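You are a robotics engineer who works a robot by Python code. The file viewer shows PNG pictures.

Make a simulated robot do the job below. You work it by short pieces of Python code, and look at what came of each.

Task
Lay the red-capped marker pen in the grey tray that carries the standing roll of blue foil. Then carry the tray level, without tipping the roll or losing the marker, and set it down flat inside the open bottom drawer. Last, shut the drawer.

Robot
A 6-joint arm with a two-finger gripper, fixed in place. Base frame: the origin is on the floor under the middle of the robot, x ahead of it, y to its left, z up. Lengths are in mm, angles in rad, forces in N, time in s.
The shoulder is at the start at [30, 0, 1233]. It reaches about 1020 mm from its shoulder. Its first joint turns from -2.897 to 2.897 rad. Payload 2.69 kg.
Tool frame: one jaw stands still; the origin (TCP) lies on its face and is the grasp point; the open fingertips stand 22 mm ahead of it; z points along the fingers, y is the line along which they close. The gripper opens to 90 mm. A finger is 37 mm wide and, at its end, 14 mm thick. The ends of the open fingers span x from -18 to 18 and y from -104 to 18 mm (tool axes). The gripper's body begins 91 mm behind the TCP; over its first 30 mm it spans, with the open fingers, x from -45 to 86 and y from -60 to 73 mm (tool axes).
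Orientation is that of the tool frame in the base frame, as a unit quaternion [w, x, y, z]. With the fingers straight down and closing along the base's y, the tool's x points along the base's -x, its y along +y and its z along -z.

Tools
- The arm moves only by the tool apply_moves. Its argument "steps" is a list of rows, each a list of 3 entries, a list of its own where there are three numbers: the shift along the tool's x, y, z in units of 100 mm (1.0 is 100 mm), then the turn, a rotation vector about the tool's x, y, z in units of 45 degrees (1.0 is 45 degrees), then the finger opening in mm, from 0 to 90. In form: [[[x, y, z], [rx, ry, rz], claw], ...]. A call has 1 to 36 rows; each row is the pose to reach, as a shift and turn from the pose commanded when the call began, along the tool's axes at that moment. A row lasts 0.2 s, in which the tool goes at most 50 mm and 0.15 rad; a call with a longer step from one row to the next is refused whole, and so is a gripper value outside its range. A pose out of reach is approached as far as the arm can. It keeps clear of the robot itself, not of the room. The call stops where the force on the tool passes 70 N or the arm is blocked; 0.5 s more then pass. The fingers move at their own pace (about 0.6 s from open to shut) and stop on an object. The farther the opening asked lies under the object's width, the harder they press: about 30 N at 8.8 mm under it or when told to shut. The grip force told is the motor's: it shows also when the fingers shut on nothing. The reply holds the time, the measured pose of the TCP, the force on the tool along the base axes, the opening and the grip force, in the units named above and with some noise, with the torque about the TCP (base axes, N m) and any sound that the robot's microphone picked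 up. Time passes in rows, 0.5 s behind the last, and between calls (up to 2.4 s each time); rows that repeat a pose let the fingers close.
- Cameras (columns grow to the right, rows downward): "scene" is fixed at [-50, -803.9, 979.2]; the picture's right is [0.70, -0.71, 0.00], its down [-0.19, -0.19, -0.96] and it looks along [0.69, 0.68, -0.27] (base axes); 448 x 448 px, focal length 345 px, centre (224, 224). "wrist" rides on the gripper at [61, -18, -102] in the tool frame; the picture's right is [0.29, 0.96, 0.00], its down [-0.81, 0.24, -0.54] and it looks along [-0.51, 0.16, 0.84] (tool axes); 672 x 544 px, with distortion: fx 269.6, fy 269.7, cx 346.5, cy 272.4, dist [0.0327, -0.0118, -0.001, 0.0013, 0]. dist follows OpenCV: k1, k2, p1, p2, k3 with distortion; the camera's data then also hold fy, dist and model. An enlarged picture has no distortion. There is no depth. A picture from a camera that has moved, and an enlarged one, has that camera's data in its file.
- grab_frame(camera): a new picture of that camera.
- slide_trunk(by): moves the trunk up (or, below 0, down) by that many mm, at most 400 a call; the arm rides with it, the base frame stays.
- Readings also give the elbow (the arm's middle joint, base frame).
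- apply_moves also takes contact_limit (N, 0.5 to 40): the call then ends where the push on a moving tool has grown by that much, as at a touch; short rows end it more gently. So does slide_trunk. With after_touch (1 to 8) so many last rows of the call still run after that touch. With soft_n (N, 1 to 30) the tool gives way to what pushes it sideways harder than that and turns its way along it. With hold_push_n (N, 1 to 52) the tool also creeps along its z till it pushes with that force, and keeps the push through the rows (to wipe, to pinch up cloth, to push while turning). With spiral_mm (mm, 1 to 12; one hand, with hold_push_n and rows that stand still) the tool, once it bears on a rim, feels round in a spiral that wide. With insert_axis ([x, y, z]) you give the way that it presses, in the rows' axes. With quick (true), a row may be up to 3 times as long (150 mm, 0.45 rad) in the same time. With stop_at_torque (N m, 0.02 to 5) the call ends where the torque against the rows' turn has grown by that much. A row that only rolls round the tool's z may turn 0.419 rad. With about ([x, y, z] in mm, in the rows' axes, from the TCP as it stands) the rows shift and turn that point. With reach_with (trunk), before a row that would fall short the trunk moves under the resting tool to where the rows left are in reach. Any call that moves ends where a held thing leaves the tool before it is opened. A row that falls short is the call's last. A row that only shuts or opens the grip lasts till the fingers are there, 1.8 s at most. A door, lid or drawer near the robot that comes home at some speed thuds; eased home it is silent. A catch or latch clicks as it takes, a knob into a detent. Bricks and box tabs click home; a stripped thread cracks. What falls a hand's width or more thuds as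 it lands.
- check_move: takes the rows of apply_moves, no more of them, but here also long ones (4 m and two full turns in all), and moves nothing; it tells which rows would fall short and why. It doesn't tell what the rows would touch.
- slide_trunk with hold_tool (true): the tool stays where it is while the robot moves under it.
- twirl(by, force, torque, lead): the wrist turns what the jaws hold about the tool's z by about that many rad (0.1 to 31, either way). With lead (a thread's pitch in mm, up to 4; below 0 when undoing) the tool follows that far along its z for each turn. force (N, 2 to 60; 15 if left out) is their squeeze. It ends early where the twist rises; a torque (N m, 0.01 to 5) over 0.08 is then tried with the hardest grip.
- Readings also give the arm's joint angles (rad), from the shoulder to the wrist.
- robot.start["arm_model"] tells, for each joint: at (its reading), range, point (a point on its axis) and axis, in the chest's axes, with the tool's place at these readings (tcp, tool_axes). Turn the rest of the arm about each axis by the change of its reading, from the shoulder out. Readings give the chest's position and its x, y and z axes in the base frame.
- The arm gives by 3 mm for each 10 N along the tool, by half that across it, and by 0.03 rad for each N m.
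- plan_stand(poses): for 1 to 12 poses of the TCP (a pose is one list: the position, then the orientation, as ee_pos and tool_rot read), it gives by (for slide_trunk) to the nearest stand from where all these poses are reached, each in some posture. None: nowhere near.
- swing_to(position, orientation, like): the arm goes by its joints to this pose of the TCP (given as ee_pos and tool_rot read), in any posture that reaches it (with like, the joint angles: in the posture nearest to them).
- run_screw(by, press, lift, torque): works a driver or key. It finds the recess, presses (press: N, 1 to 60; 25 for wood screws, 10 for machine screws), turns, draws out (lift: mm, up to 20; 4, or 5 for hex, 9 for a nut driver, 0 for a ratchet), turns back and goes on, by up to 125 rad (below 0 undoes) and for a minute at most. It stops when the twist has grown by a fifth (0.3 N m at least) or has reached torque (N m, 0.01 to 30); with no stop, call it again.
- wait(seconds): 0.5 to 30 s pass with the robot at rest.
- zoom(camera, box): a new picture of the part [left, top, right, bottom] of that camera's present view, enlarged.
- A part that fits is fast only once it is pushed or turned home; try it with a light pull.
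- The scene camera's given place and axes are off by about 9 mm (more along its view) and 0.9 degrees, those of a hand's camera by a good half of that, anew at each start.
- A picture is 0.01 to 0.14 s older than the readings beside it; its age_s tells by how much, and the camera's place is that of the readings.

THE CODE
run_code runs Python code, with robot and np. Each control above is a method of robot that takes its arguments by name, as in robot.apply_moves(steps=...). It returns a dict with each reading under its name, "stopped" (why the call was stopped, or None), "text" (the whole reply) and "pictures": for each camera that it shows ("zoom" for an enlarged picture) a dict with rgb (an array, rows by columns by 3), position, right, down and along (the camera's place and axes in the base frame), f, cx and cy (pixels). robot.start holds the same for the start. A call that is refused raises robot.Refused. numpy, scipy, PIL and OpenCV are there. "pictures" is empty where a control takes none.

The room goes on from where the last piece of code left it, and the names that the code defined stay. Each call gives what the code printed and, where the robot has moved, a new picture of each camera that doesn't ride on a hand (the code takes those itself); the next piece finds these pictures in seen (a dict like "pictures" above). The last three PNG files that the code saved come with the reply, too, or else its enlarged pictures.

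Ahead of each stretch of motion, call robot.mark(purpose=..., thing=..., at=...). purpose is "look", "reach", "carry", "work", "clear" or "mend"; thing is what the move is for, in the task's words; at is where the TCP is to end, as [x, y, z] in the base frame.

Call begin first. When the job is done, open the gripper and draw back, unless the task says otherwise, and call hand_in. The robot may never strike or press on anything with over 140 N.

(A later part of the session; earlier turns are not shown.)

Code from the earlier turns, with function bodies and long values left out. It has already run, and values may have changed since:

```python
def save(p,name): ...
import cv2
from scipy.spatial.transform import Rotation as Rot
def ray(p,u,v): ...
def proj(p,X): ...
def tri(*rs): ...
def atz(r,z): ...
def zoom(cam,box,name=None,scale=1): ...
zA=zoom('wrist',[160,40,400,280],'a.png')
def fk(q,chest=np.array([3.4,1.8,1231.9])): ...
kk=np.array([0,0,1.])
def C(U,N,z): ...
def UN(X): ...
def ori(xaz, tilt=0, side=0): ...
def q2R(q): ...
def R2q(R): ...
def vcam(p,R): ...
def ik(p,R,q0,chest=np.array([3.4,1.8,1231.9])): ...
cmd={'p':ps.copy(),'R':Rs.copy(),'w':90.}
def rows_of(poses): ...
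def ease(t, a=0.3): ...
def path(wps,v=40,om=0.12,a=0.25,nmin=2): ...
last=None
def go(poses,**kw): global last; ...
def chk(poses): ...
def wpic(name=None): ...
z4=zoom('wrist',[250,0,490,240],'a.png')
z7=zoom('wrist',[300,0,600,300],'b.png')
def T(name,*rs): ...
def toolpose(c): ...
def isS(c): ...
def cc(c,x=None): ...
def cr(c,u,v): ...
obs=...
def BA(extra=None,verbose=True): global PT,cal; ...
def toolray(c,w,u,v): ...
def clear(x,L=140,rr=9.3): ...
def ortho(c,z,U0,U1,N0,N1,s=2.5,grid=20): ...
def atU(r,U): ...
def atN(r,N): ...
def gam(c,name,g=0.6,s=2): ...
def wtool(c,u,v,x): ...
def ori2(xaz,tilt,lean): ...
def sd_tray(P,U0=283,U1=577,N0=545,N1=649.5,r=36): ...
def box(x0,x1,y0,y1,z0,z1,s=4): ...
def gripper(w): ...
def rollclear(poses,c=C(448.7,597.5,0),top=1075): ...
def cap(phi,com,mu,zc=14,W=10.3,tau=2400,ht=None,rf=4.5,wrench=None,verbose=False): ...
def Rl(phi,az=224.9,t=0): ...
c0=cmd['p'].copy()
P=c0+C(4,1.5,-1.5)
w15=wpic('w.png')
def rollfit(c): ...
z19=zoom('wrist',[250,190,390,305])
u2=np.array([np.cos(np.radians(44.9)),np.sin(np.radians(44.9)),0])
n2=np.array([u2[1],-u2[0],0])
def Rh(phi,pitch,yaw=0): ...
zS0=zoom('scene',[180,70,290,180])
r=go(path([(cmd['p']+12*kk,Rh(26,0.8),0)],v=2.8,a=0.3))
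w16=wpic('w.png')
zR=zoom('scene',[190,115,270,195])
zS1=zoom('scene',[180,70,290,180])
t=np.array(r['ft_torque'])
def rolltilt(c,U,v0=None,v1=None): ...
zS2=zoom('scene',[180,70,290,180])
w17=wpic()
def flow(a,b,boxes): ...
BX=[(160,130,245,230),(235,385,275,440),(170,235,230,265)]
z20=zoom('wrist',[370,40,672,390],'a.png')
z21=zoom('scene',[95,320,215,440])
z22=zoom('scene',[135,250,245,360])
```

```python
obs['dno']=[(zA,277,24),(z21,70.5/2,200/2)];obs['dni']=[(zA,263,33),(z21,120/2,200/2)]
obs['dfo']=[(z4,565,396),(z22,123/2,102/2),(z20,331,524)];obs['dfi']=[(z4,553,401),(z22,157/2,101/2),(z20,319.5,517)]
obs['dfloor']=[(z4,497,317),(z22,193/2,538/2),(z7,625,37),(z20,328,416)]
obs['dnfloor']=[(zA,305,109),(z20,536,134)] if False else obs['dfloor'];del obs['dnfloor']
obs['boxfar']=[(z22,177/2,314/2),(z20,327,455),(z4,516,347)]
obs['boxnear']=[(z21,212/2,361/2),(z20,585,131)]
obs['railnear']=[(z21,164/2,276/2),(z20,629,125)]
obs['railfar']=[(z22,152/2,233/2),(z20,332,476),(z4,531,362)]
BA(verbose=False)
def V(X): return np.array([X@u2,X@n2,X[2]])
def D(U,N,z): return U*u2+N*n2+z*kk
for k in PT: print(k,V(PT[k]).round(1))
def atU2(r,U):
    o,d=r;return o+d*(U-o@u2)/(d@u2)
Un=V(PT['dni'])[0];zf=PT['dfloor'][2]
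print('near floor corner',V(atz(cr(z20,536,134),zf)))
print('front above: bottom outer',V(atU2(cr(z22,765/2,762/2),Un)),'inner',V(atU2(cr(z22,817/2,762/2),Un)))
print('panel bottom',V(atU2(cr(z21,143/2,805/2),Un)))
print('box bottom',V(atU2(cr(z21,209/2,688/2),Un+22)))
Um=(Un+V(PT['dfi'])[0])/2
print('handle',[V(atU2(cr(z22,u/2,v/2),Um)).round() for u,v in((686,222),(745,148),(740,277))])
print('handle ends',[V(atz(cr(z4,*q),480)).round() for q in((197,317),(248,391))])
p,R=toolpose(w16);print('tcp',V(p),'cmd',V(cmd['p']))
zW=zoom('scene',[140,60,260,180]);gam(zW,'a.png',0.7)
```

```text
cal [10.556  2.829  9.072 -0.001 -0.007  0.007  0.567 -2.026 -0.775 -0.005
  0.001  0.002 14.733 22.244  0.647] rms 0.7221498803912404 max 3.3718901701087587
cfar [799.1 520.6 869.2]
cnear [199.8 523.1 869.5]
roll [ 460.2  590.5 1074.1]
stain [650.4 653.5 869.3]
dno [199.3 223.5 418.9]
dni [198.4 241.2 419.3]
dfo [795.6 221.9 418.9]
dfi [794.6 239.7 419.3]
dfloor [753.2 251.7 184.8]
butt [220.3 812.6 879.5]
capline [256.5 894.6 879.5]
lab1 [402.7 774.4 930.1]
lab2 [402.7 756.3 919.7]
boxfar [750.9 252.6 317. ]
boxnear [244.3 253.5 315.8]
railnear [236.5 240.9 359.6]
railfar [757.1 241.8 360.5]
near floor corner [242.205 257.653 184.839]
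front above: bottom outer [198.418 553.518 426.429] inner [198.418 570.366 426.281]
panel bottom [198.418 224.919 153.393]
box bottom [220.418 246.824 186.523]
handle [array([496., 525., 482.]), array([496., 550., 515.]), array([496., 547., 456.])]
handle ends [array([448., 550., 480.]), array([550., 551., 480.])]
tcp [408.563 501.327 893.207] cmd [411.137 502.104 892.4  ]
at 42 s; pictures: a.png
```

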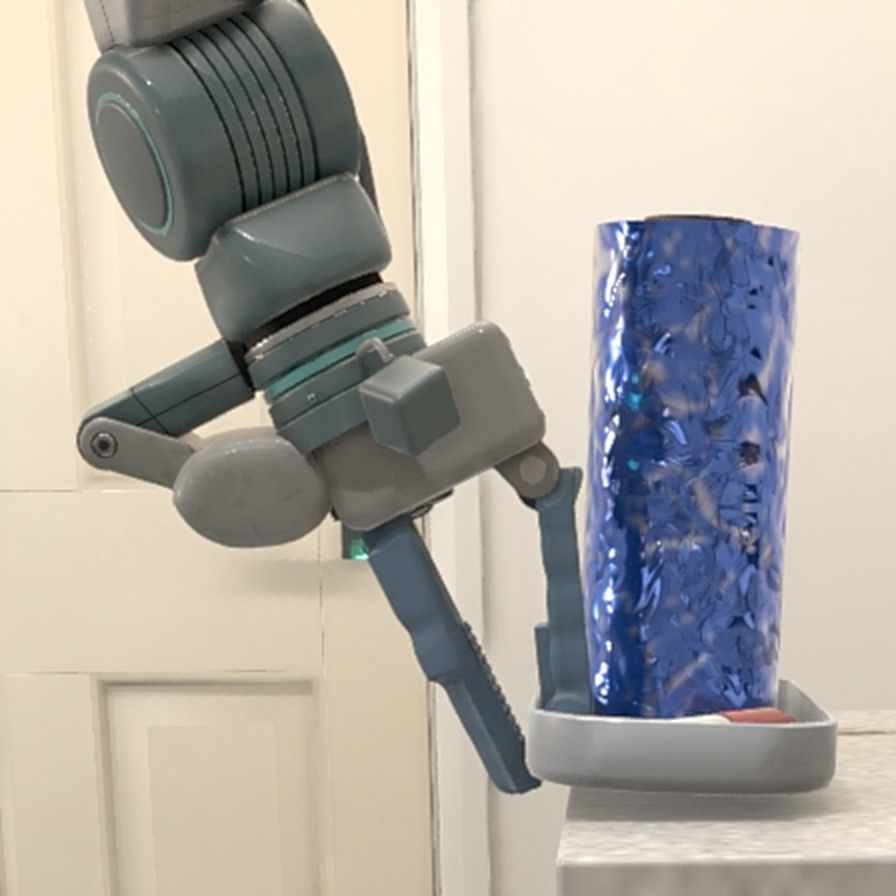

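```python
r=go(path([(cmd['p']+D(-3,-14,0),Rh(29.5,1.4),0)],v=4,om=0.014,a=0.4))
w18=wpic('w.png');print(V(toolpose(w18)[0]),flow(w16,w18,BX))
zS3=zoom('scene',[180,70,290,180]);gam(zS3,'a.png',0.8);print(rolltilt(zS0,453),rolltilt(zS3,450))
t=np.array(r['ft_torque']);print('Mu',t@u2,'Mn',t@n2)
```

```text
t: 44.8
ee_pos: [634.6, -57.8, 893.1]
tool_rot: [0.111, -0.369, 0.893, -0.231]
contact_force: [0.2, -0.6, -10.4]
ft_torque: [0.07, 0.72, 0.0]
width: 7.1
gripper_force: 29.8
joint angles: [-0.044, 0.932, 0.0, 1.868, -1.702, 0.36, 0.899]
elbow: [376.0, 18.8, 1443.7]
joints allow a turn about the tool's z of: [2.094, -3.84]
trunk travel left (down, up): [-301.0, 239.0]
chest position: [5.8, 0.2, 1231.8]
chest axes: [[1.0, 0.0, -0.0046], [0.0, 1.0, 0.0], [0.0046, 0.0, 1.0]]
stopped None err [ 0.961 -0.149  0.7  ] [ 0.    -0.004  0.007] UN [400.984 495.248 893.1  ]
[407.861 489.229 894.695] [(-0.19, 0.03, 0.99), (0.22, 0.2, 1.0), (0.33, 0.19, 0.98)]
(-0.69, 610.1, 1057.4) (-2.29, 592.1, 1072.6)
Mu 0.5578113195293674 Mn -0.4605936732141531
at 45 s; pictures: scene, w.png, a.png
```

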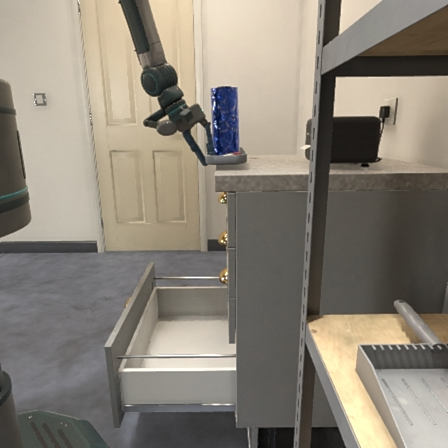

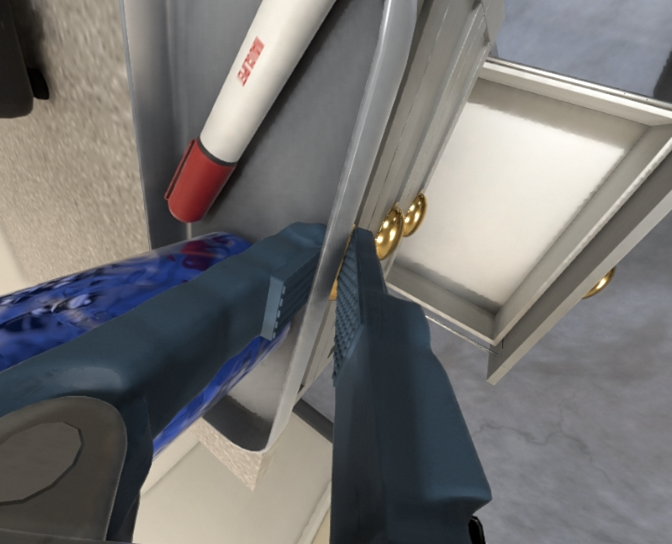

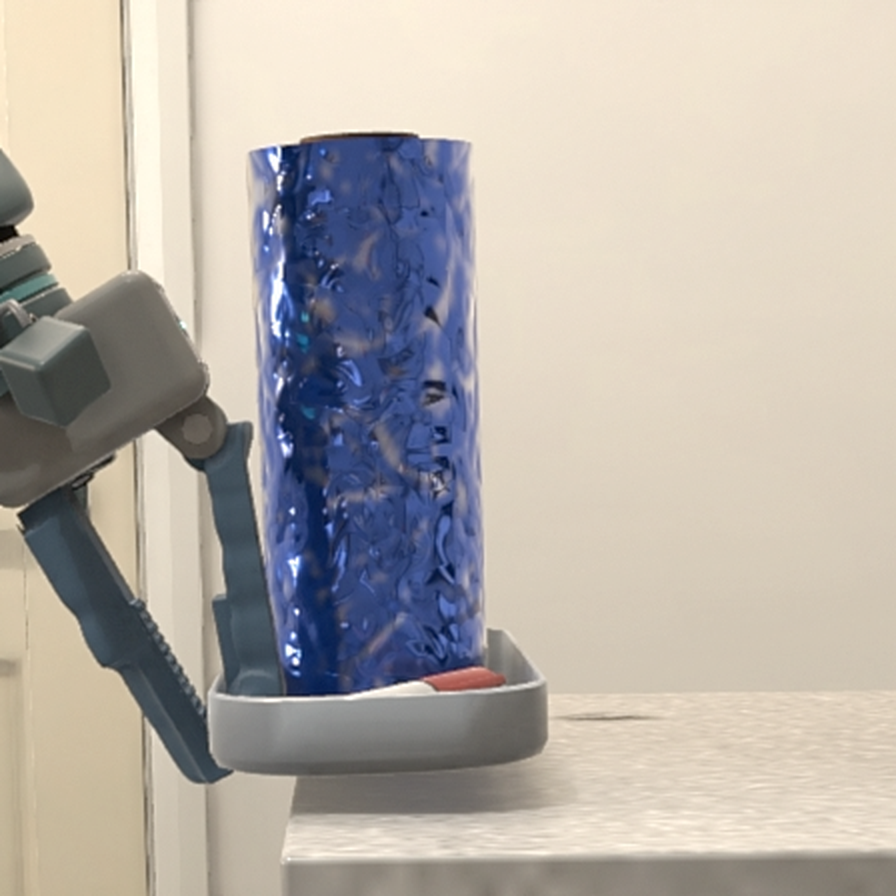

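```python
Rc=Rh(29.2,1.4)
q=last['joint angles']
for P,ch in [(D(380,382,895),0),(D(380,382,594),-301),(D(380,392,440),-301),(D(380,436,330),-301),(D(380,436,205),-301)]:
    q,e=ik(P,Rc,q,np.array([5,0,1232.+ch]));print(q,round(e,2))
pp=path([(D(380,382,894),Rc,0)],v=17,a=0.42);chk(pp)
r=go(pp)
w19=wpic();fl=flow(w18,w19,BX);print(V(toolpose(w19)[0]),fl)
if max(abs(fl[0][0]),abs(fl[2][1]))<1.5 and not r['stopped']:
    r=robot.slide_trunk(by=-300);last=r;print(r['text']);cmd['p']=cmd['p']-300*kk
w20=wpic('w.png');print(V(toolpose(w20)[0]),flow(w18,w20,BX))
zX=zoom('scene',[110,150,270,310]);gam(zX,'a.png',0.8)
```

```text
[-0.183  0.863  0.     2.132 -1.962  0.437  1.337] 0.0
[-0.183  0.863  0.     2.132 -1.962  0.437  1.337] 0.0
[-0.163  1.251  0.     1.901 -2.246  0.516  1.634] 0.0
[-0.085  1.528  0.     1.578 -2.26   0.486  1.56 ] 0.0
[-0.085  1.857  0.     1.172 -2.135  0.441  1.42 ] 0.0
12 every row is in reach
t: 47.3
ee_pos: [539.3, -1.7, 895.8]
tool_rot: [0.107, -0.369, 0.895, -0.229]
contact_force: [-0.3, -0.5, -10.1]
ft_torque: [0.09, 0.78, 0.01]
width: 7.1
gripper_force: 30.2
joint angles: [-0.18, 0.852, 0.0, 2.14, -1.969, 0.436, 1.337]
elbow: [358.4, 59.9, 1468.1]
joints allow a turn about the tool's z of: [1.571, -4.363]
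trunk travel left (down, up): [-301.0, 239.0]
chest position: [4.5, 0.2, 1232.2]
chest axes: [[1.0, 0.0, -0.004], [0.0, 1.0, -0.0005], [0.004, 0.0005, 1.0]]
stopped None err [0.488 0.655 1.8  ] [-0.002  0.001  0.004] UN [374.762 387.815 895.8  ]
[380.764 383.329 896.32 ] [(-0.17, -0.06, 0.99), (0.17, 0.17, 1.0), (0.09, 0.08, 0.99)]
t: 51.3
ee_pos: [539.4, -1.2, 596.9]
tool_rot: [0.109, -0.369, 0.894, -0.227]
contact_force: [0.1, 0.5, -9.6]
ft_torque: [0.1, 0.76, 0.0]
width: 7.1
gripper_force: 29.4
joint angles: [-0.178, 0.852, 0.0, 2.136, -1.972, 0.433, 1.337]
elbow: [353.0, 58.5, 1172.2]
trunk travel left (down, up): [-1.0, 539.0]
chest position: [3.9, 0.6, 934.0]
chest axes: [[1.0, 0.0, -0.0041], [0.0, 1.0, -0.0004], [0.0041, 0.0004, 1.0]]
[380.894 382.528 596.092] [(-0.2, -0.04, 0.99), (-0.02, 1.2, 0.98), (0.14, 0.1, 0.98)]
at 51 s; pictures: scene, w.png, a.png
```

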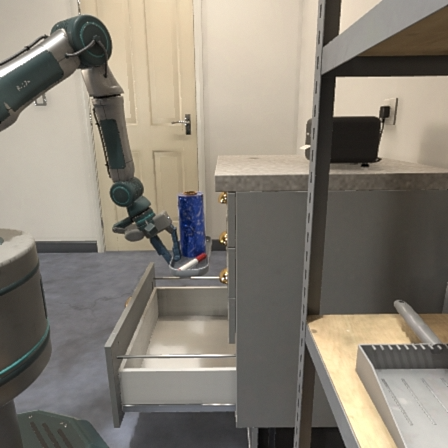

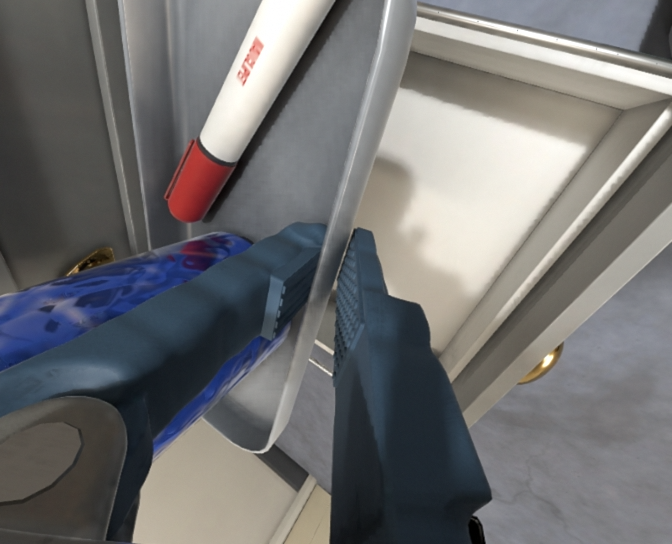

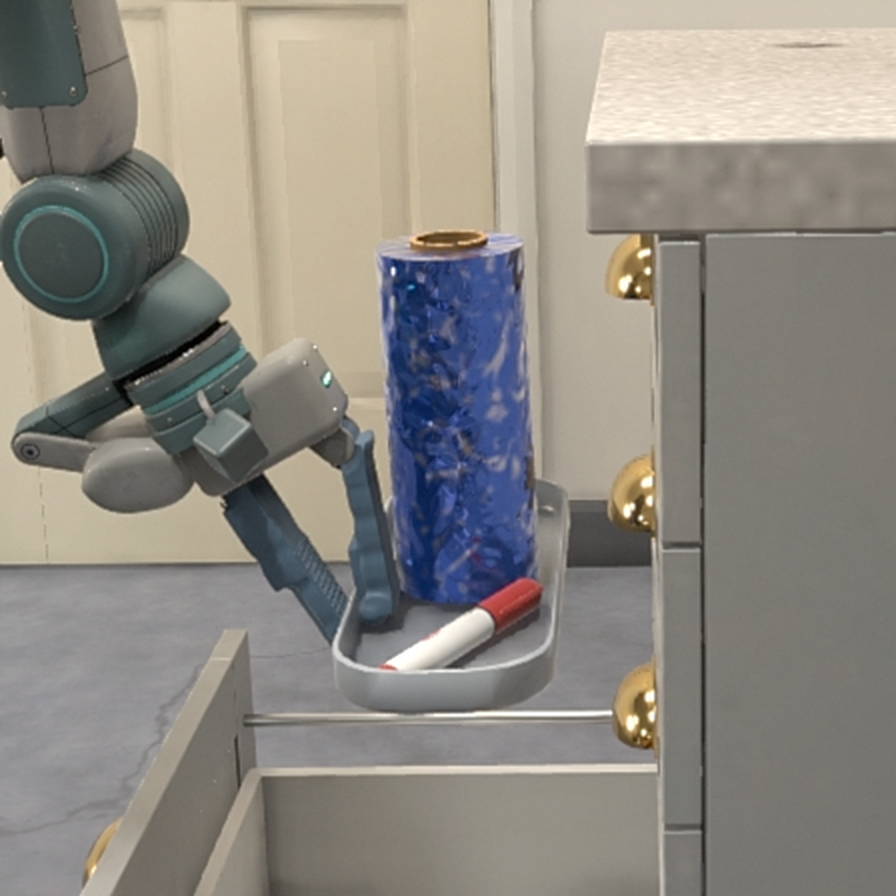

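```python
for nm,q,U in[('knuckle',(11,445),372),('wrist',(0,245),335),('tray back far',(570,510),520),('tray back near',(554,645),298),('roll top r',(523,247),428),('roll base r',(538,570),432),('handle',(609,500),497),('tray front near',(333,645),298)]:
    print(nm,V(atU2(cr(zX,q[0]/2,q[1]/2),U)).round(1))
print('near end rim',V(atz(cr(zX,440/2,672/2),606)))
print('near wall floor',V(atz(cr(w20,623,110),188)),'top',V(atz(cr(w20,420,52),316.5)),'rail',V(atz(cr(w20,420,10),360)))
X,e=tri(cr(w20,623,110),cr(z20,536,134));print('floor',V(X),e)
pp=path([(D(381,390,450),Rh(28.8,1.2,0.5),0),(D(381,418,385),Rh(28.5,1.2,0.6),0),(D(381,432,345),Rh(28.5,1.2,0.6),0)],v=22,a=0.3);chk(pp)
print([V(p[0]).round().tolist() for p in pp])
```

```text
knuckle [372.  215.8 692.1]
wrist [335.  232.7 804.4]
tray back far [520.  500.7 604.9]
tray back near [298.  500.3 608. ]
roll top r [428.  481.8 784. ]
roll base r [432.  485.5 598.6]
handle [497.  524.9 618.6]
tray front near [298.  390.7 609. ]
near end rim [270.055 446.442 606.   ]
near wall floor [245.243 252.339 188.   ] top [262.49  480.639 316.5  ] rail [239.976 479.2   360.   ]
floor [232.591 235.657 102.279] [0.8, 0.8]
17 every row is in reach
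[[380.0, 382.0, 593.0], [380.0, 382.0, 589.0], [380.0, 382.0, 578.0], [380.0, 382.0, 560.0], [380.0, 383.0, 539.0], [380.0, 384.0, 518.0], [380.0, 386.0, 496.0], [381.0, 387.0, 475.0], [381.0, 390.0, 455.0], [381.0, 394.0, 434.0], [381.0, 403.0, 414.0], [381.0, 414.0, 395.0], [381.0, 422.0, 376.0], [381.0, 427.0, 360.0], [381.0, 430.0, 350.0], [381.0, 432.0, 346.0], [381.0, 432.0, 345.0]]
at 51 s; pictures: scene
```

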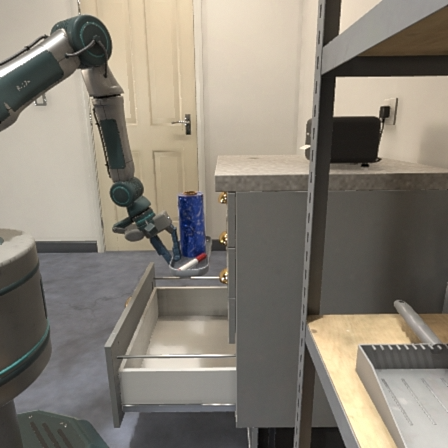

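```python
pp=path([(D(381,390,460),Rh(28.9,1.3),0),(D(381,414,385),Rh(28.7,1.2),0),(D(381,427,330),Rh(28.6,1.2),0),(D(381,432,238),Rh(28.5,1.2),0)],v=22,a=0.28);chk(pp)
robot.mark(purpose='carry',thing='grey tray with the roll and marker',at=D(381,432,212).round().tolist())
r=go(pp)
w21=wpic('w.png');print(V(toolpose(w21)[0]),flow(w18,w21,BX))
zY=zoom('scene',[115,260,255,400]);gam(zY,'a.png',0.8)
```

```text
23 every row is in reach
t: 57.0
ee_pos: [575.9, -35.9, 239.1]
tool_rot: [0.105, -0.369, 0.897, -0.222]
contact_force: [-0.1, 0.9, -10.3]
ft_torque: [0.11, 0.79, 0.04]
width: 7.1
gripper_force: 29.9
joint angles: [-0.089, 1.752, 0.0, 1.307, -2.196, 0.449, 1.491]
elbow: [421.1, 35.3, 819.8]
joints allow a turn about the tool's z of: [1.571, -4.363]
trunk travel left (down, up): [-1.0, 539.0]
chest position: [4.3, 0.4, 934.0]
chest axes: [[1.0, 0.0, -0.0045], [0.0, 1.0, -0.0002], [0.0045, 0.0002, 1.0]]
stopped None err [1.086 1.166 1.1  ] [ 0.004 -0.001  0.003] UN [375.76  437.897 239.1  ]
[384.139 432.554 240.576] [(-0.21, -0.16, 0.98), (-0.31, 1.58, 0.97), (0.24, 0.06, 0.95)]
at 57 s; pictures: scene, w.png, a.png
```

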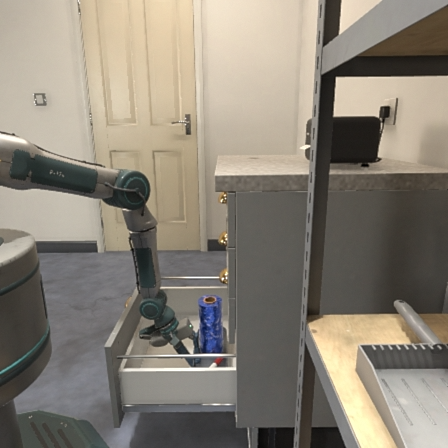

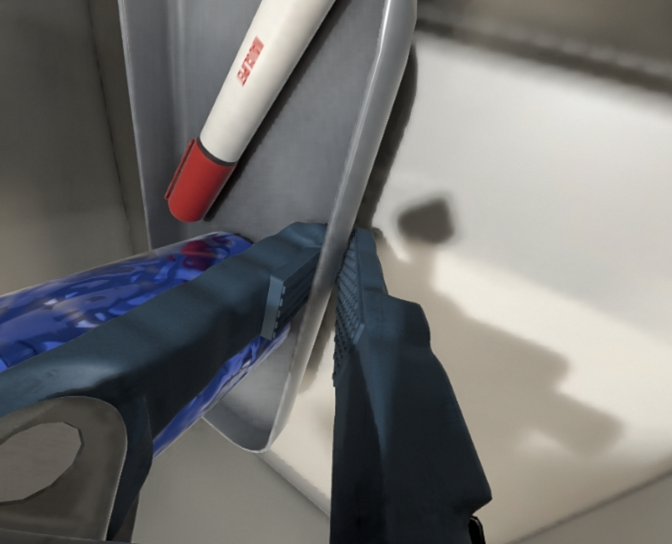

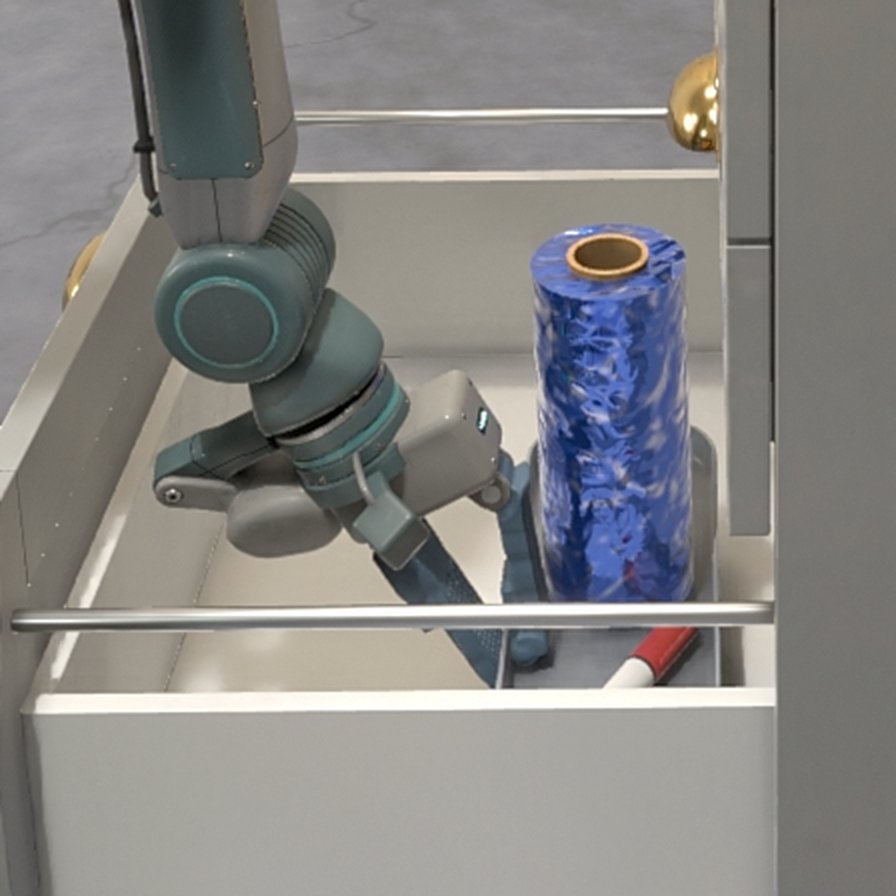

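```python
def atN2(r,N):
    o,d=r;return o+d*(N-o@n2)/(d@n2)
print([V(atN2(cr(w21,*q),252.5)).round(1) for q in((672,470),(600,503))],[V(atU2(cr(w21,*q),244)).round(1) for q in((450,32),(660,82))],V(atU2(cr(w21,300,490),751)))
c0=cmd['p'].copy();R0_=cmd['R'].copy()
dz=np.cumsum([2,3.5,4,3.5,2.5]+[1.6]*12)
r=go([(c0-d*kk+n2*min(d/5,3),R0_,0) for d in dz],contact_limit=3)
w22=wpic('w.png');print(V(toolpose(w22)[0]),flow(w18,w22,BX))
zY=zoom('scene',[115,260,255,400]);gam(zY,'a.png',0.8)
t=np.array(r['ft_torque']);print('Mu',t@u2,'Mn',t@n2)
```

```text
[array([426.1, 252.5, 189. ]), array([473. , 252.5, 189.1])] [array([244. , 503.1, -39.1]), array([244. , 315.7, -28.2])] [751.    410.801 188.201]
t: 60.6
ee_pos: [576.1, -38.5, 210.4]
tool_rot: [0.106, -0.369, 0.896, -0.222]
contact_force: [-0.4, 1.0, -9.2]
ft_torque: [0.08, 0.76, -0.03]
width: 7.1
gripper_force: 30.0
joint angles: [-0.082, 1.833, 0.0, 1.197, -2.154, 0.431, 1.436]
elbow: [411.2, 29.6, 790.9]
joints allow a turn about the tool's z of: [1.571, -4.363]
trunk travel left (down, up): [-2.0, 538.0]
chest position: [4.2, 0.3, 934.0]
chest axes: [[1.0, 0.0, -0.0044], [0.0, 1.0, -0.0001], [0.0044, 0.0001, 1.0]]
stopped in row 16: the force on the tool changed by as much as was asked; the commanded pose now lies on the row's line, as far along as the tool got
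stopped stopped in row 16: the force on the tool changed by as much as was asked; the commanded pose now lies on the row's line, as far along as the tool got err [0. 0. 0.] [0. 0. 0.] UN [374.036 439.853 210.4  ]
[382.007 434.498 209.93 ] [(-0.25, -0.18, 0.98), (-0.24, 1.72, 0.97), (0.21, 0.03, 0.95)]
Mu 0.5931295807337599 Mn -0.4818685510163475
at 61 s; pictures: scene, w.png, a.png
```

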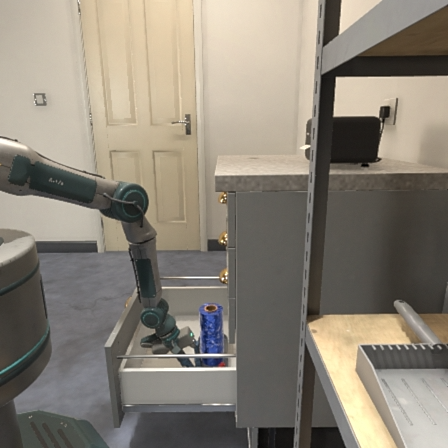

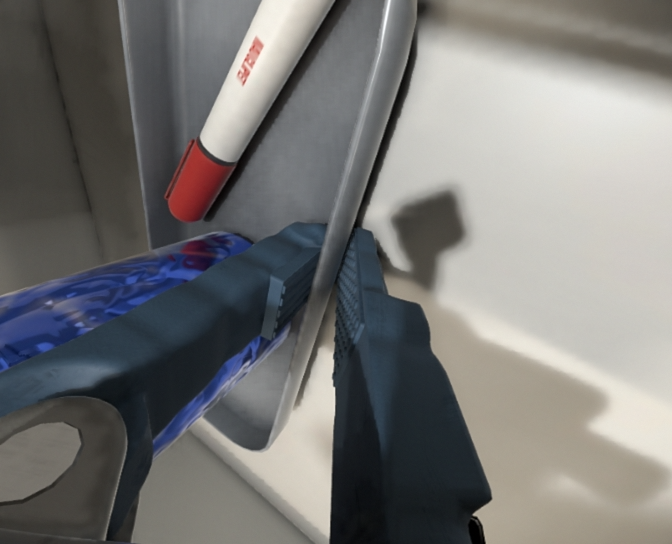

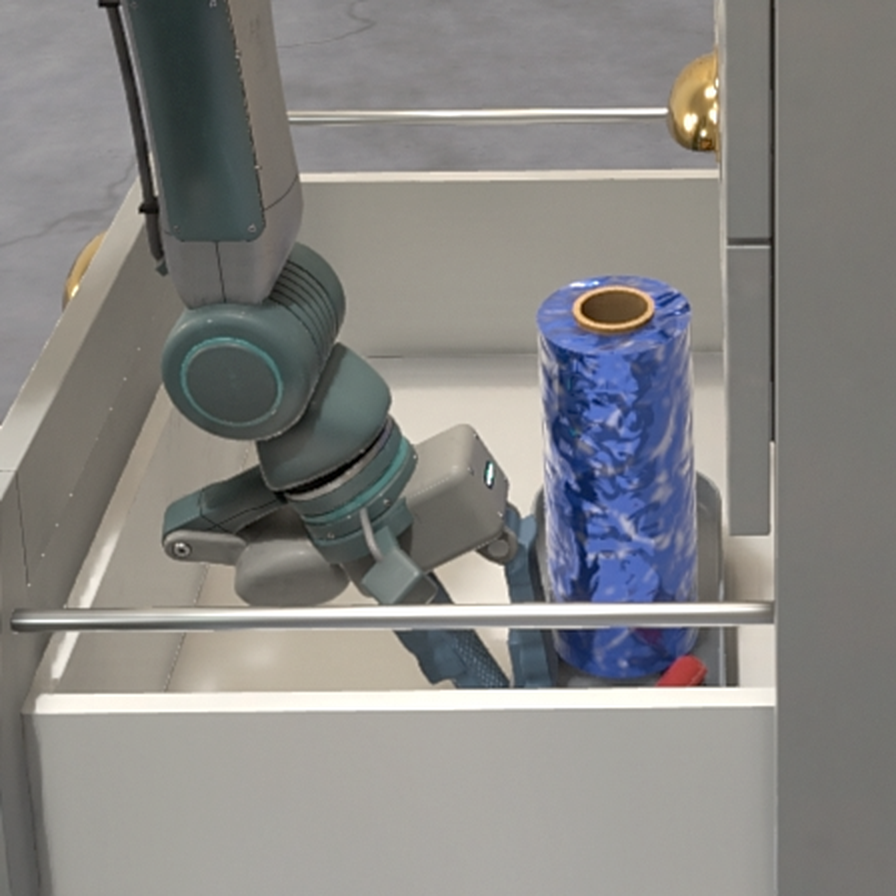

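```python
cmd['p']=c0-28.8*kk+3*n2;cmd['R']=R0_.copy()
tipT=np.array([0,8.,22]);TIP=cmd['p']+cmd['R']@tipT
def tp(phi,pitch,w,dn=0,dz=0):
    R=Rh(phi,pitch);return (TIP+dn*n2+dz*kk-R@tipT,R,w)
s=ease(np.arange(1,10)/9,0.35)
r=go([tp(28.5-7.3*a,1.2-0.5*a,0,0,0.3*min(1,4*a)) for a in s])
w23=wpic('w.png');print(V(toolpose(w23)[0]),flow(w22,w23,BX))
zY=zoom('scene',[115,260,255,400]);gam(zY,'a.png',0.8)
t=np.array(r['ft_torque']);print('Mu',t@u2,'Mn',t@n2)
```

```text
t: 63.6
ee_pos: [579.9, -39.5, 211.1]
tool_rot: [0.078, -0.378, 0.907, -0.168]
contact_force: [-0.5, 0.6, -10.1]
ft_torque: [0.16, 0.87, 0.02]
width: 7.1
gripper_force: 29.9
joint angles: [-0.04, 1.812, 0.0, 1.166, -1.962, 0.283, 1.194]
elbow: [413.8, 14.2, 797.4]
joints allow a turn about the tool's z of: [1.92, -4.189]
trunk travel left (down, up): [-2.0, 538.0]
chest position: [4.3, 0.2, 934.0]
chest axes: [[1.0, 0.0, -0.0045], [0.0, 1.0, 0.0], [0.0045, 0.0, 1.0]]
stopped None err [0.731 1.654 1.344] [-0.    -0.003  0.009] UN [375.968 443.274 211.1  ]
[382.16  438.78  212.472] [(1.25, -0.46, 0.98), (-0.04, -2.0, 0.99), (0.5, -0.96, 0.99)]
Mu 0.7274426405263771 Mn -0.5033162075117512
at 64 s; pictures: scene, w.png, a.png
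```

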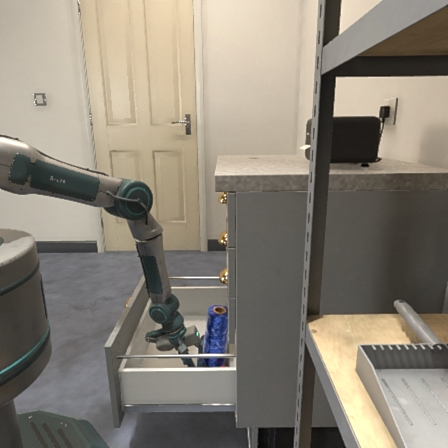

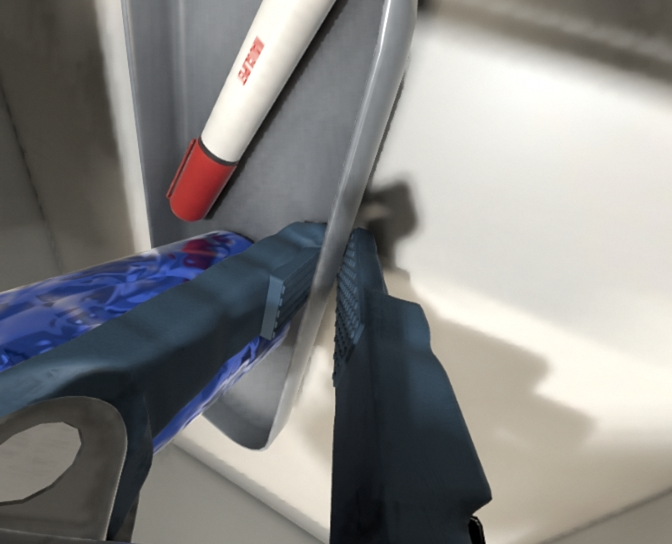

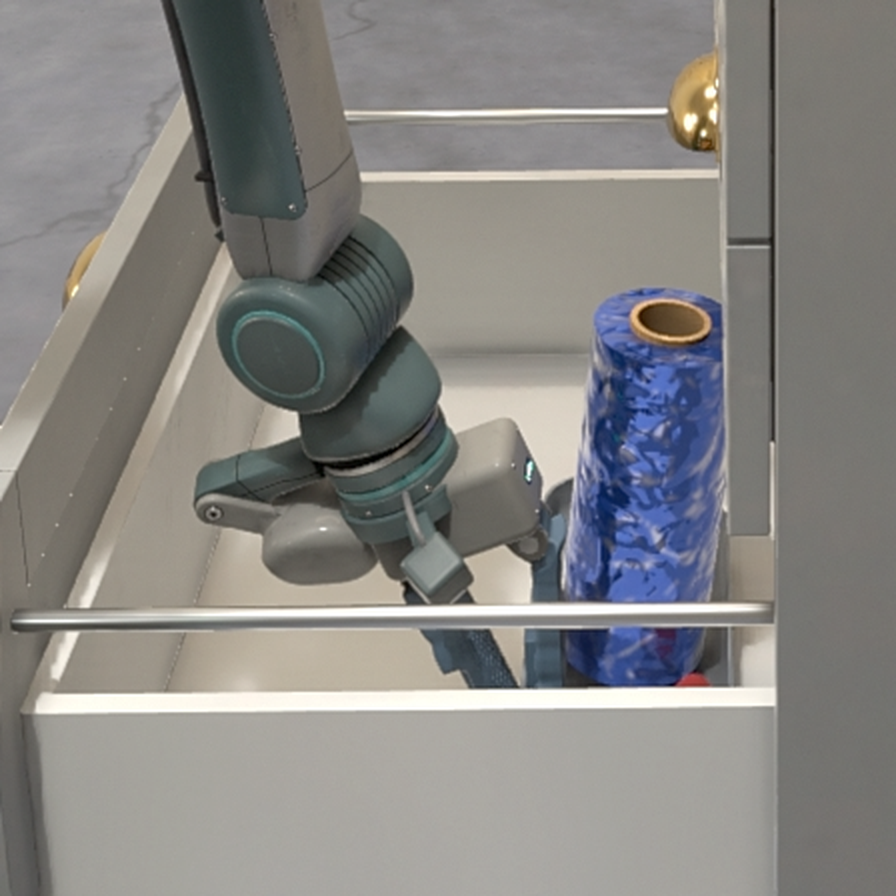

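```python
r=go([tp(21.1,0.7,0,0,-0.3),tp(21.0,0.7,0,0,-0.9),tp(21.0,0.7,0,0,-1.2),tp(21.0,0.7,0,0,-1.2)])
w24=wpic();print(V(toolpose(w24)[0]),flow(w22,w24,BX))
t=np.array(r['ft_torque']);print('Mu',t@u2,'Mn',t@n2)
```

```text
t: 64.5
ee_pos: [580.9, -38.9, 209.7]
tool_rot: [0.079, -0.373, 0.909, -0.168]
contact_force: [0.8, -0.3, -9.1]
ft_torque: [-0.05, 0.87, 0.01]
width: 7.1
gripper_force: 29.7
joint angles: [-0.04, 1.813, 0.0, 1.161, -1.957, 0.281, 1.196]
elbow: [412.4, 14.8, 797.6]
joints allow a turn about the tool's z of: [1.92, -4.014]
trunk travel left (down, up): [-2.0, 538.0]
chest position: [4.2, 0.2, 934.0]
chest axes: [[1.0, 0.0, -0.0044], [0.0, 1.0, 0.0], [0.0044, 0.0, 1.0]]
stopped None err [1.674 2.312 1.442] [-0.    -0.009 -0.002] UN [377.095 443.573 209.7  ]
[382.135 438.332 209.984] [(0.23, -0.2, 0.99), (0.14, -0.87, 0.99), (0.53, -0.71, 0.97)]
Mu 0.578691274604226 Mn -0.6515492373542742
at 65 s; pictures: scene
```

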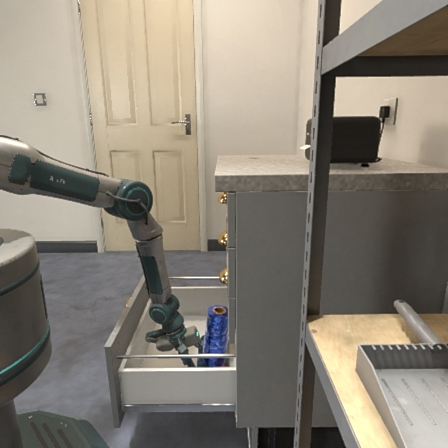

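```python
r=go([tp(20.9,0.3,0,0,-1.2),tp(20.8,-0.1,0,0,-1.2),tp(20.8,-0.3,3.8,0,-1.2),tp(20.8,-0.3,3.8,0,-1.2)])
w25=wpic('w.png');print(V(toolpose(w25)[0]),flow(w22,w25,BX),flow(w22,w25,[(255,270,295,345)]))
t=np.array(r['ft_torque']);print('Mu',t@u2,'Mn',t@n2)
zY=zoom('scene',[115,260,255,400]);gam(zY,'a.png',0.8)
```

```text
t: 65.4
ee_pos: [582.4, -39.9, 210.5]
tool_rot: [0.079, -0.374, 0.909, -0.168]
contact_force: [-1.0, -0.6, -6.0]
ft_torque: [0.33, 0.11, -0.02]
width: 7.7
gripper_force: 13.3
joint angles: [-0.038, 1.817, 0.0, 1.148, -1.923, 0.278, 1.161]
elbow: [412.0, 16.4, 797.0]
joints allow a turn about the tool's z of: [1.92, -4.014]
trunk travel left (down, up): [-2.0, 538.0]
chest position: [3.8, 0.2, 934.1]
chest axes: [[1.0, 0.0, -0.004], [0.0, 1.0, 0.0], [0.004, 0.0, 1.0]]
stopped None err [2.826 1.081 2.239] [ 0.009 -0.023  0.   ] UN [377.424 445.346 210.5  ]
[384.617 441.389 211.89 ] [(-0.25, -0.21, 0.99), (0.12, -0.96, 0.99), (-1.07, -0.39, 0.97)] [(-0.69, 0.22, 0.91)]
Mu 0.3113980192237495 Mn 0.15502023617426655
at 65 s; pictures: scene, w.png, a.png
```

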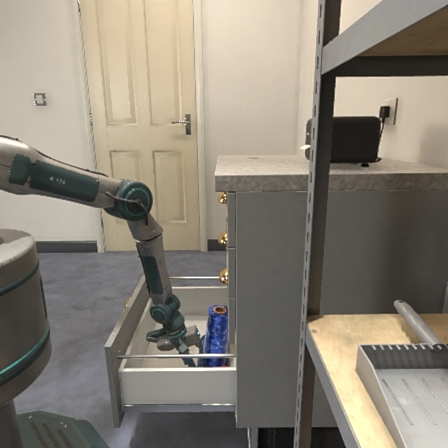

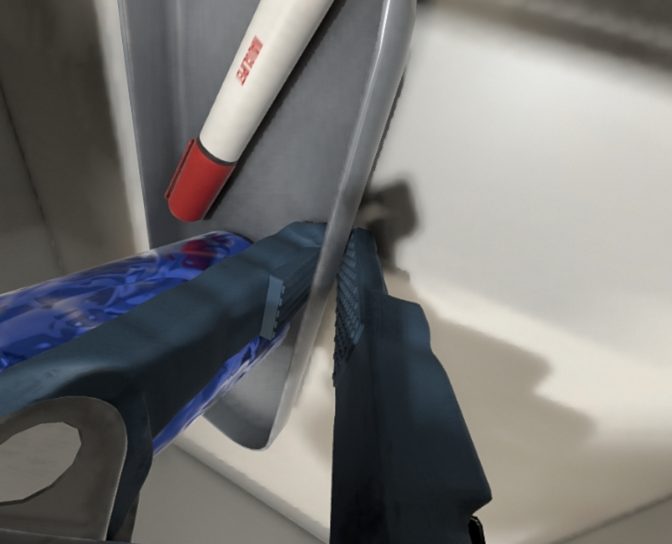

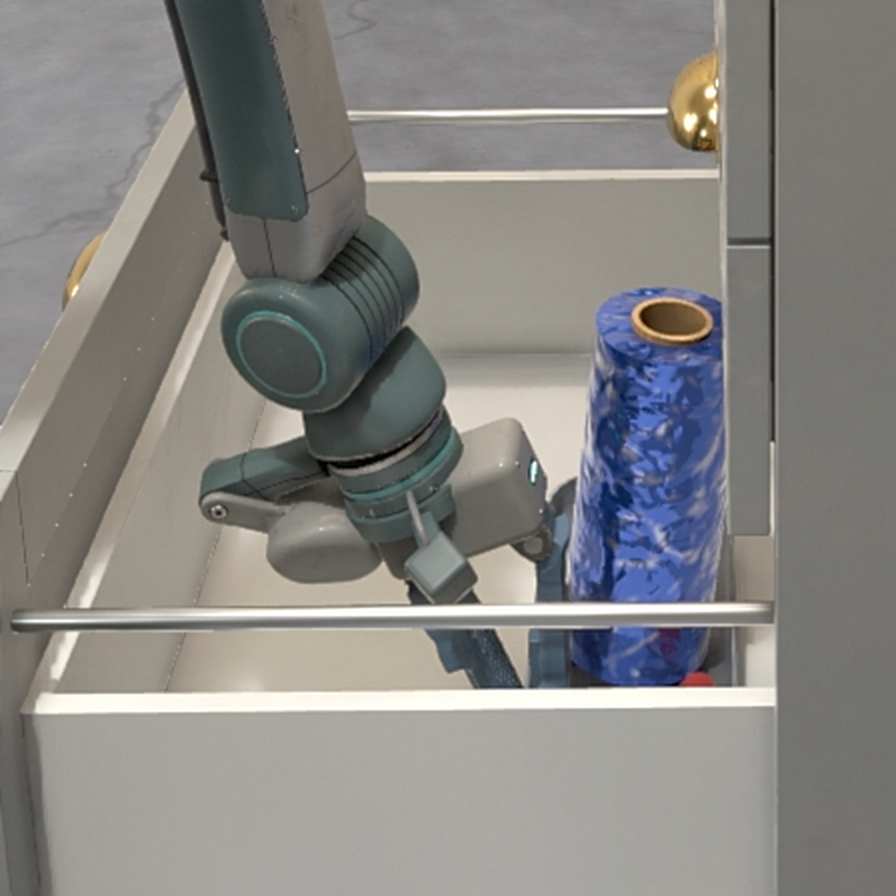

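```python
s=ease(np.arange(1,12)/11,0.25)
r=go([tp(20.8,-0.2,7,0,-1.6)]+[tp(20.8-7*a,-0.2,7,-5*a,-1.8) for a in s])
w26=wpic('w.png');print(V(toolpose(w26)[0]),flow(w22,w26,BX))
t=np.array(r['ft_torque']);print('Mu',t@u2,'Mn',t@n2)
zY=zoom('scene',[115,260,255,400]);gam(zY,'a.png',0.8)
```

```text
t: 68.0
ee_pos: [583.6, -36.5, 209.8]
tool_rot: [0.045, -0.378, 0.918, -0.113]
contact_force: [-0.4, -1.0, 5.1]
ft_torque: [-0.01, -0.04, -0.1]
width: 7.7
gripper_force: 3.5
joint angles: [-0.007, 1.815, 0.0, 1.086, -1.208, 0.188, 0.412]
elbow: [413.7, 1.9, 796.9]
joints allow a turn about the tool's z of: [2.618, -3.491]
trunk travel left (down, up): [-2.0, 538.0]
chest position: [2.0, -0.9, 933.0]
chest axes: [[1.0, 0.0, -0.0034], [0.0, 1.0, 0.0], [0.0034, 0.0, 1.0]]
stopped None err [5.57  2.991 2.273] [-0.002 -0.003 -0.003] UN [380.698 443.836 209.8  ]
[385.819 439.17  211.444] [(3.44, 3.57, 0.91), (5.77, -3.49, 0.86), (-14.58, 0.23, 0.58)]
Mu -0.03531826120439253 Mn 0.021274877802194347
at 68 s; pictures: scene, w.png, a.png
```

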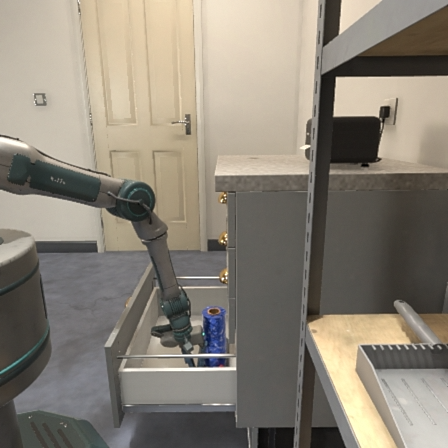

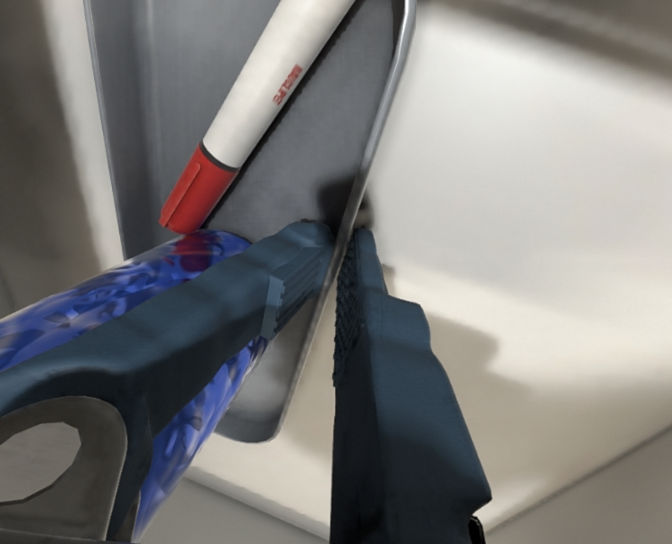

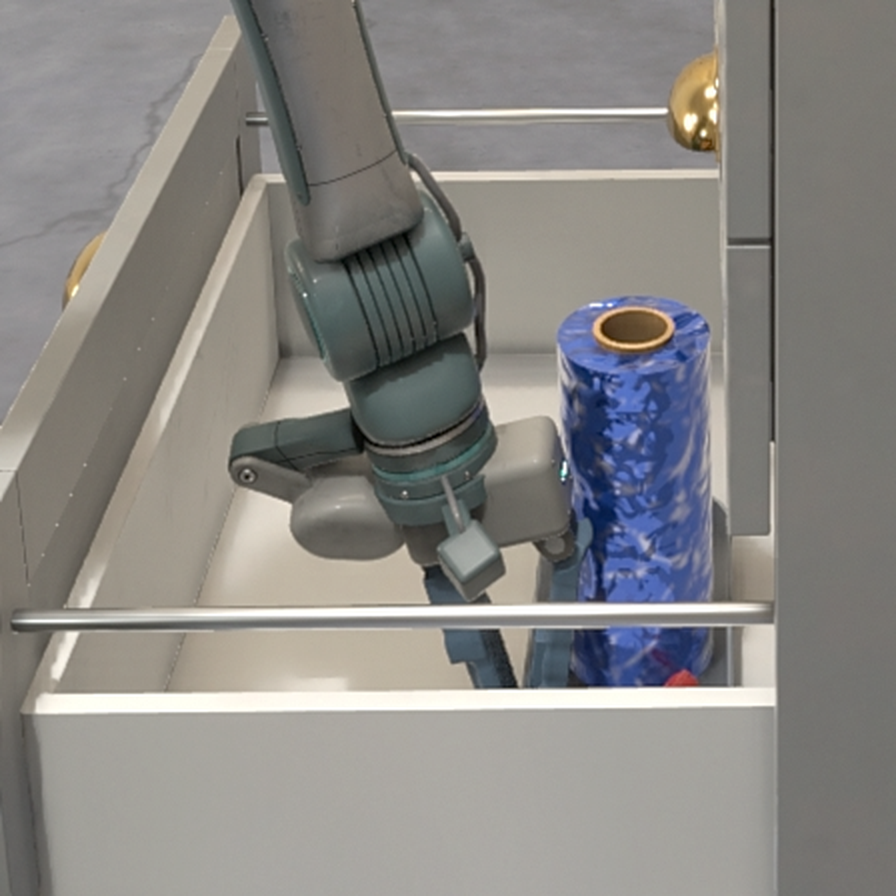

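```python
robot.mark(purpose='clear',thing='grey tray',at=D(372,400,470).round().tolist())
r=go([tp(14,-0.2,7,-5.5,-1.2),tp(14.5,0,10.2,-6.5,-0.5),tp(15,0,13.4,-7.5,0.3),tp(15.5,0,13.4,-8,1)])
w27=wpic('w.png');print(V(toolpose(w27)[0]))
zY2=zoom('scene',[115,260,255,400]);gam(zY2,'a.png',0.8)
print(flow(zY,zY2,[(295,150,340,182)]))
```

```text
t: 69.3
ee_pos: [581.2, -35.5, 210.9]
tool_rot: [0.052, -0.38, 0.915, -0.122]
contact_force: [0.2, -0.8, -0.6]
ft_torque: [0.0, -0.01, 0.0]
width: 13.2
gripper_force: 0.0
joint angles: [-0.017, 1.805, 0.0, 1.119, -1.443, 0.19, 0.651]
elbow: [415.8, 9.6, 801.0]
joints allow a turn about the tool's z of: [2.269, -3.665]
trunk travel left (down, up): [-2.0, 538.0]
chest position: [2.3, -0.9, 933.0]
chest axes: [[1.0, 0.0, -0.0037], [0.0, 1.0, 0.0], [0.0037, 0.0, 1.0]]
stopped None err [5.833 1.434 0.508] [0.005 0.001 0.004] UN [379.742 441.418 210.9  ]
[385.856 434.815 212.512]
[(-0.26, -0.02, 0.99)]
at 69 s; pictures: scene, w.png, a.png
```

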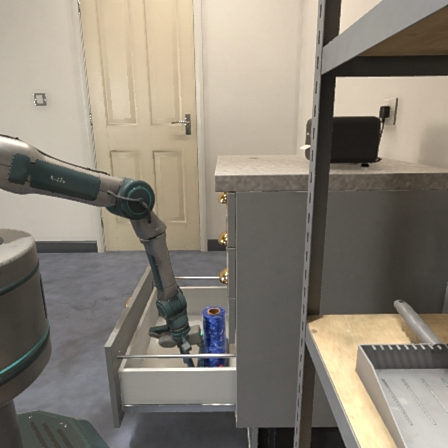

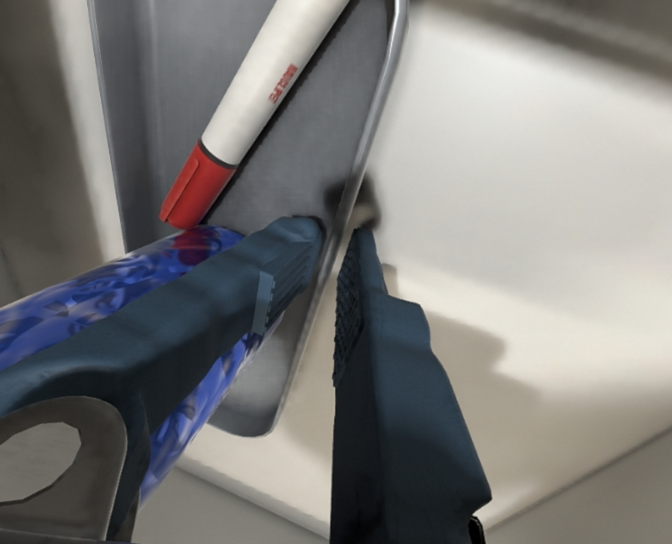

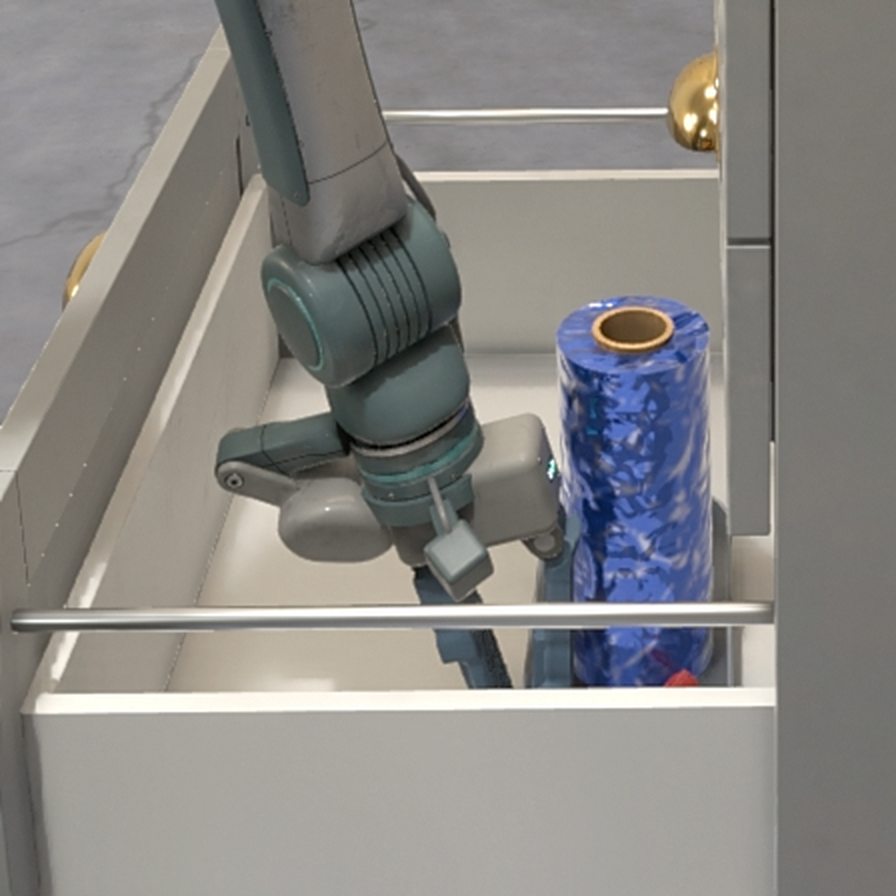

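```python
def boxclear(poses,lo,hi):
    out={}
    for p,R,w in poses:
        for k,v in gripper(w).items():
            X=p+v@R.T;X=np.c_[X@u2,X@n2,X[:,2]];d=np.linalg.norm(np.maximum(np.maximum(np.array(lo)-X,X-np.array(hi)),0),axis=1)
            out[k]=round(float(min(out.get(k,1e9),d.min())),1)
    return out
v0=V(cmd['p']);print(v0)
Rq=Rh(45,0)
pp=path([(cmd['p']+D(-9,0,28),Rh(16.5,0),13.4),(D(366,415,335),Rh(21,0),13.4),(D(382,350,452),Rh(32,0),13.4),(D(403,240,474),Rh(42,0),0),(D(411,187,442),Rq,0),(D(412,190,404),Rq,0)],v=30,a=0.2)
chk(pp)
print('panel',boxclear(pp,(198,222,150),(796,241,420)),'cab',boxclear(pp,(198,524,426),(796,900,870)))
print(rollclear([(p+4*u2,R,w) for p,R,w in pp],D(437,501,0),392))
print('end: fronts',boxclear([(D(412,528,404),Rq,0)],(198,552,426),(796,900,870)),'handle',boxclear([(D(412,532,404),Rq,0)],(448,524,456),(550,552,515)))
q=last['joint angles']
for P,R,w in pp[::3]+[(D(412,n,404),Rq,0) for n in (300,420,535)]:
    q,e=ik(P,R,q,np.array([3,0,933.]));print(V(P).round(),q,round(e,1),'elbow',V(fk(q,np.array([3,0,933.]))[2][3]).round())
```

```text
[381.485 432.297 210.392]
20 every row is in reach
panel {'thumb': 8.0, 'plate': 16.4, 'body': 102.3, 'wrist': 90.2, 'side': 12.5, 'cam': 102.3} cab {'thumb': 72.9, 'plate': 131.2, 'body': 77.7, 'wrist': 100.1, 'side': 152.7, 'cam': 102.7}
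{'thumb': np.float64(5.1), 'plate': np.float64(33.1), 'body': np.float64(4.3), 'wrist': np.float64(36.9), 'side': np.float64(68.2), 'cam': np.float64(70.0)}
end: fronts {'thumb': 6.2, 'plate': 32.5, 'body': 45.9, 'wrist': 85.5, 'side': 99.0, 'cam': 63.6} handle {'thumb': 18.0, 'plate': 35.9, 'body': 17.1, 'wrist': 59.6, 'side': 67.0, 'cam': 82.3}
[381. 432. 212.] [-0.018  1.811  0.     1.129 -1.502  0.196  0.716] 0.0 elbow [298. 289. 800.]
[369. 428. 268.] [-0.022  1.651  0.     1.382 -2.016  0.25   1.241] 0.0 elbow [311. 299. 863.]
[366. 409. 356.] [-0.077  1.438  0.     1.687 -2.242  0.386  1.532] 0.0 elbow [330. 287. 949.]
[378. 365. 440.] [-0.225  1.257  0.     1.929 -2.188  0.548  1.639] 0.0 elbow [ 358.  233. 1022.]
[394. 290. 469.] [-0.47   1.228  0.     2.028 -2.013  0.7    1.736] 0.0 elbow [ 396.  144. 1034.]
[410. 197. 457.] [-0.76   1.3    0.     1.981 -1.736  0.78   1.767] 0.0 elbow [ 422.   32. 1005.]
[412. 190. 406.] [-0.787  1.435  0.     1.856 -1.714  0.795  1.778] 0.0 elbow [428.  21. 950.]
[412. 300. 404.] [-0.512  1.439  0.     1.813 -1.942  0.819  1.713] 0.0 elbow [413. 132. 949.]
[412. 420. 404.] [-0.254  1.446  0.     1.68  -2.085  0.777  1.549] 0.0 elbow [372. 228. 946.]
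[412. 535. 404.] [-0.062  1.482  0.     1.46  -2.108  0.667  1.325] 0.0 elbow [327. 292. 931.]
at 69 s; pictures: scene
```

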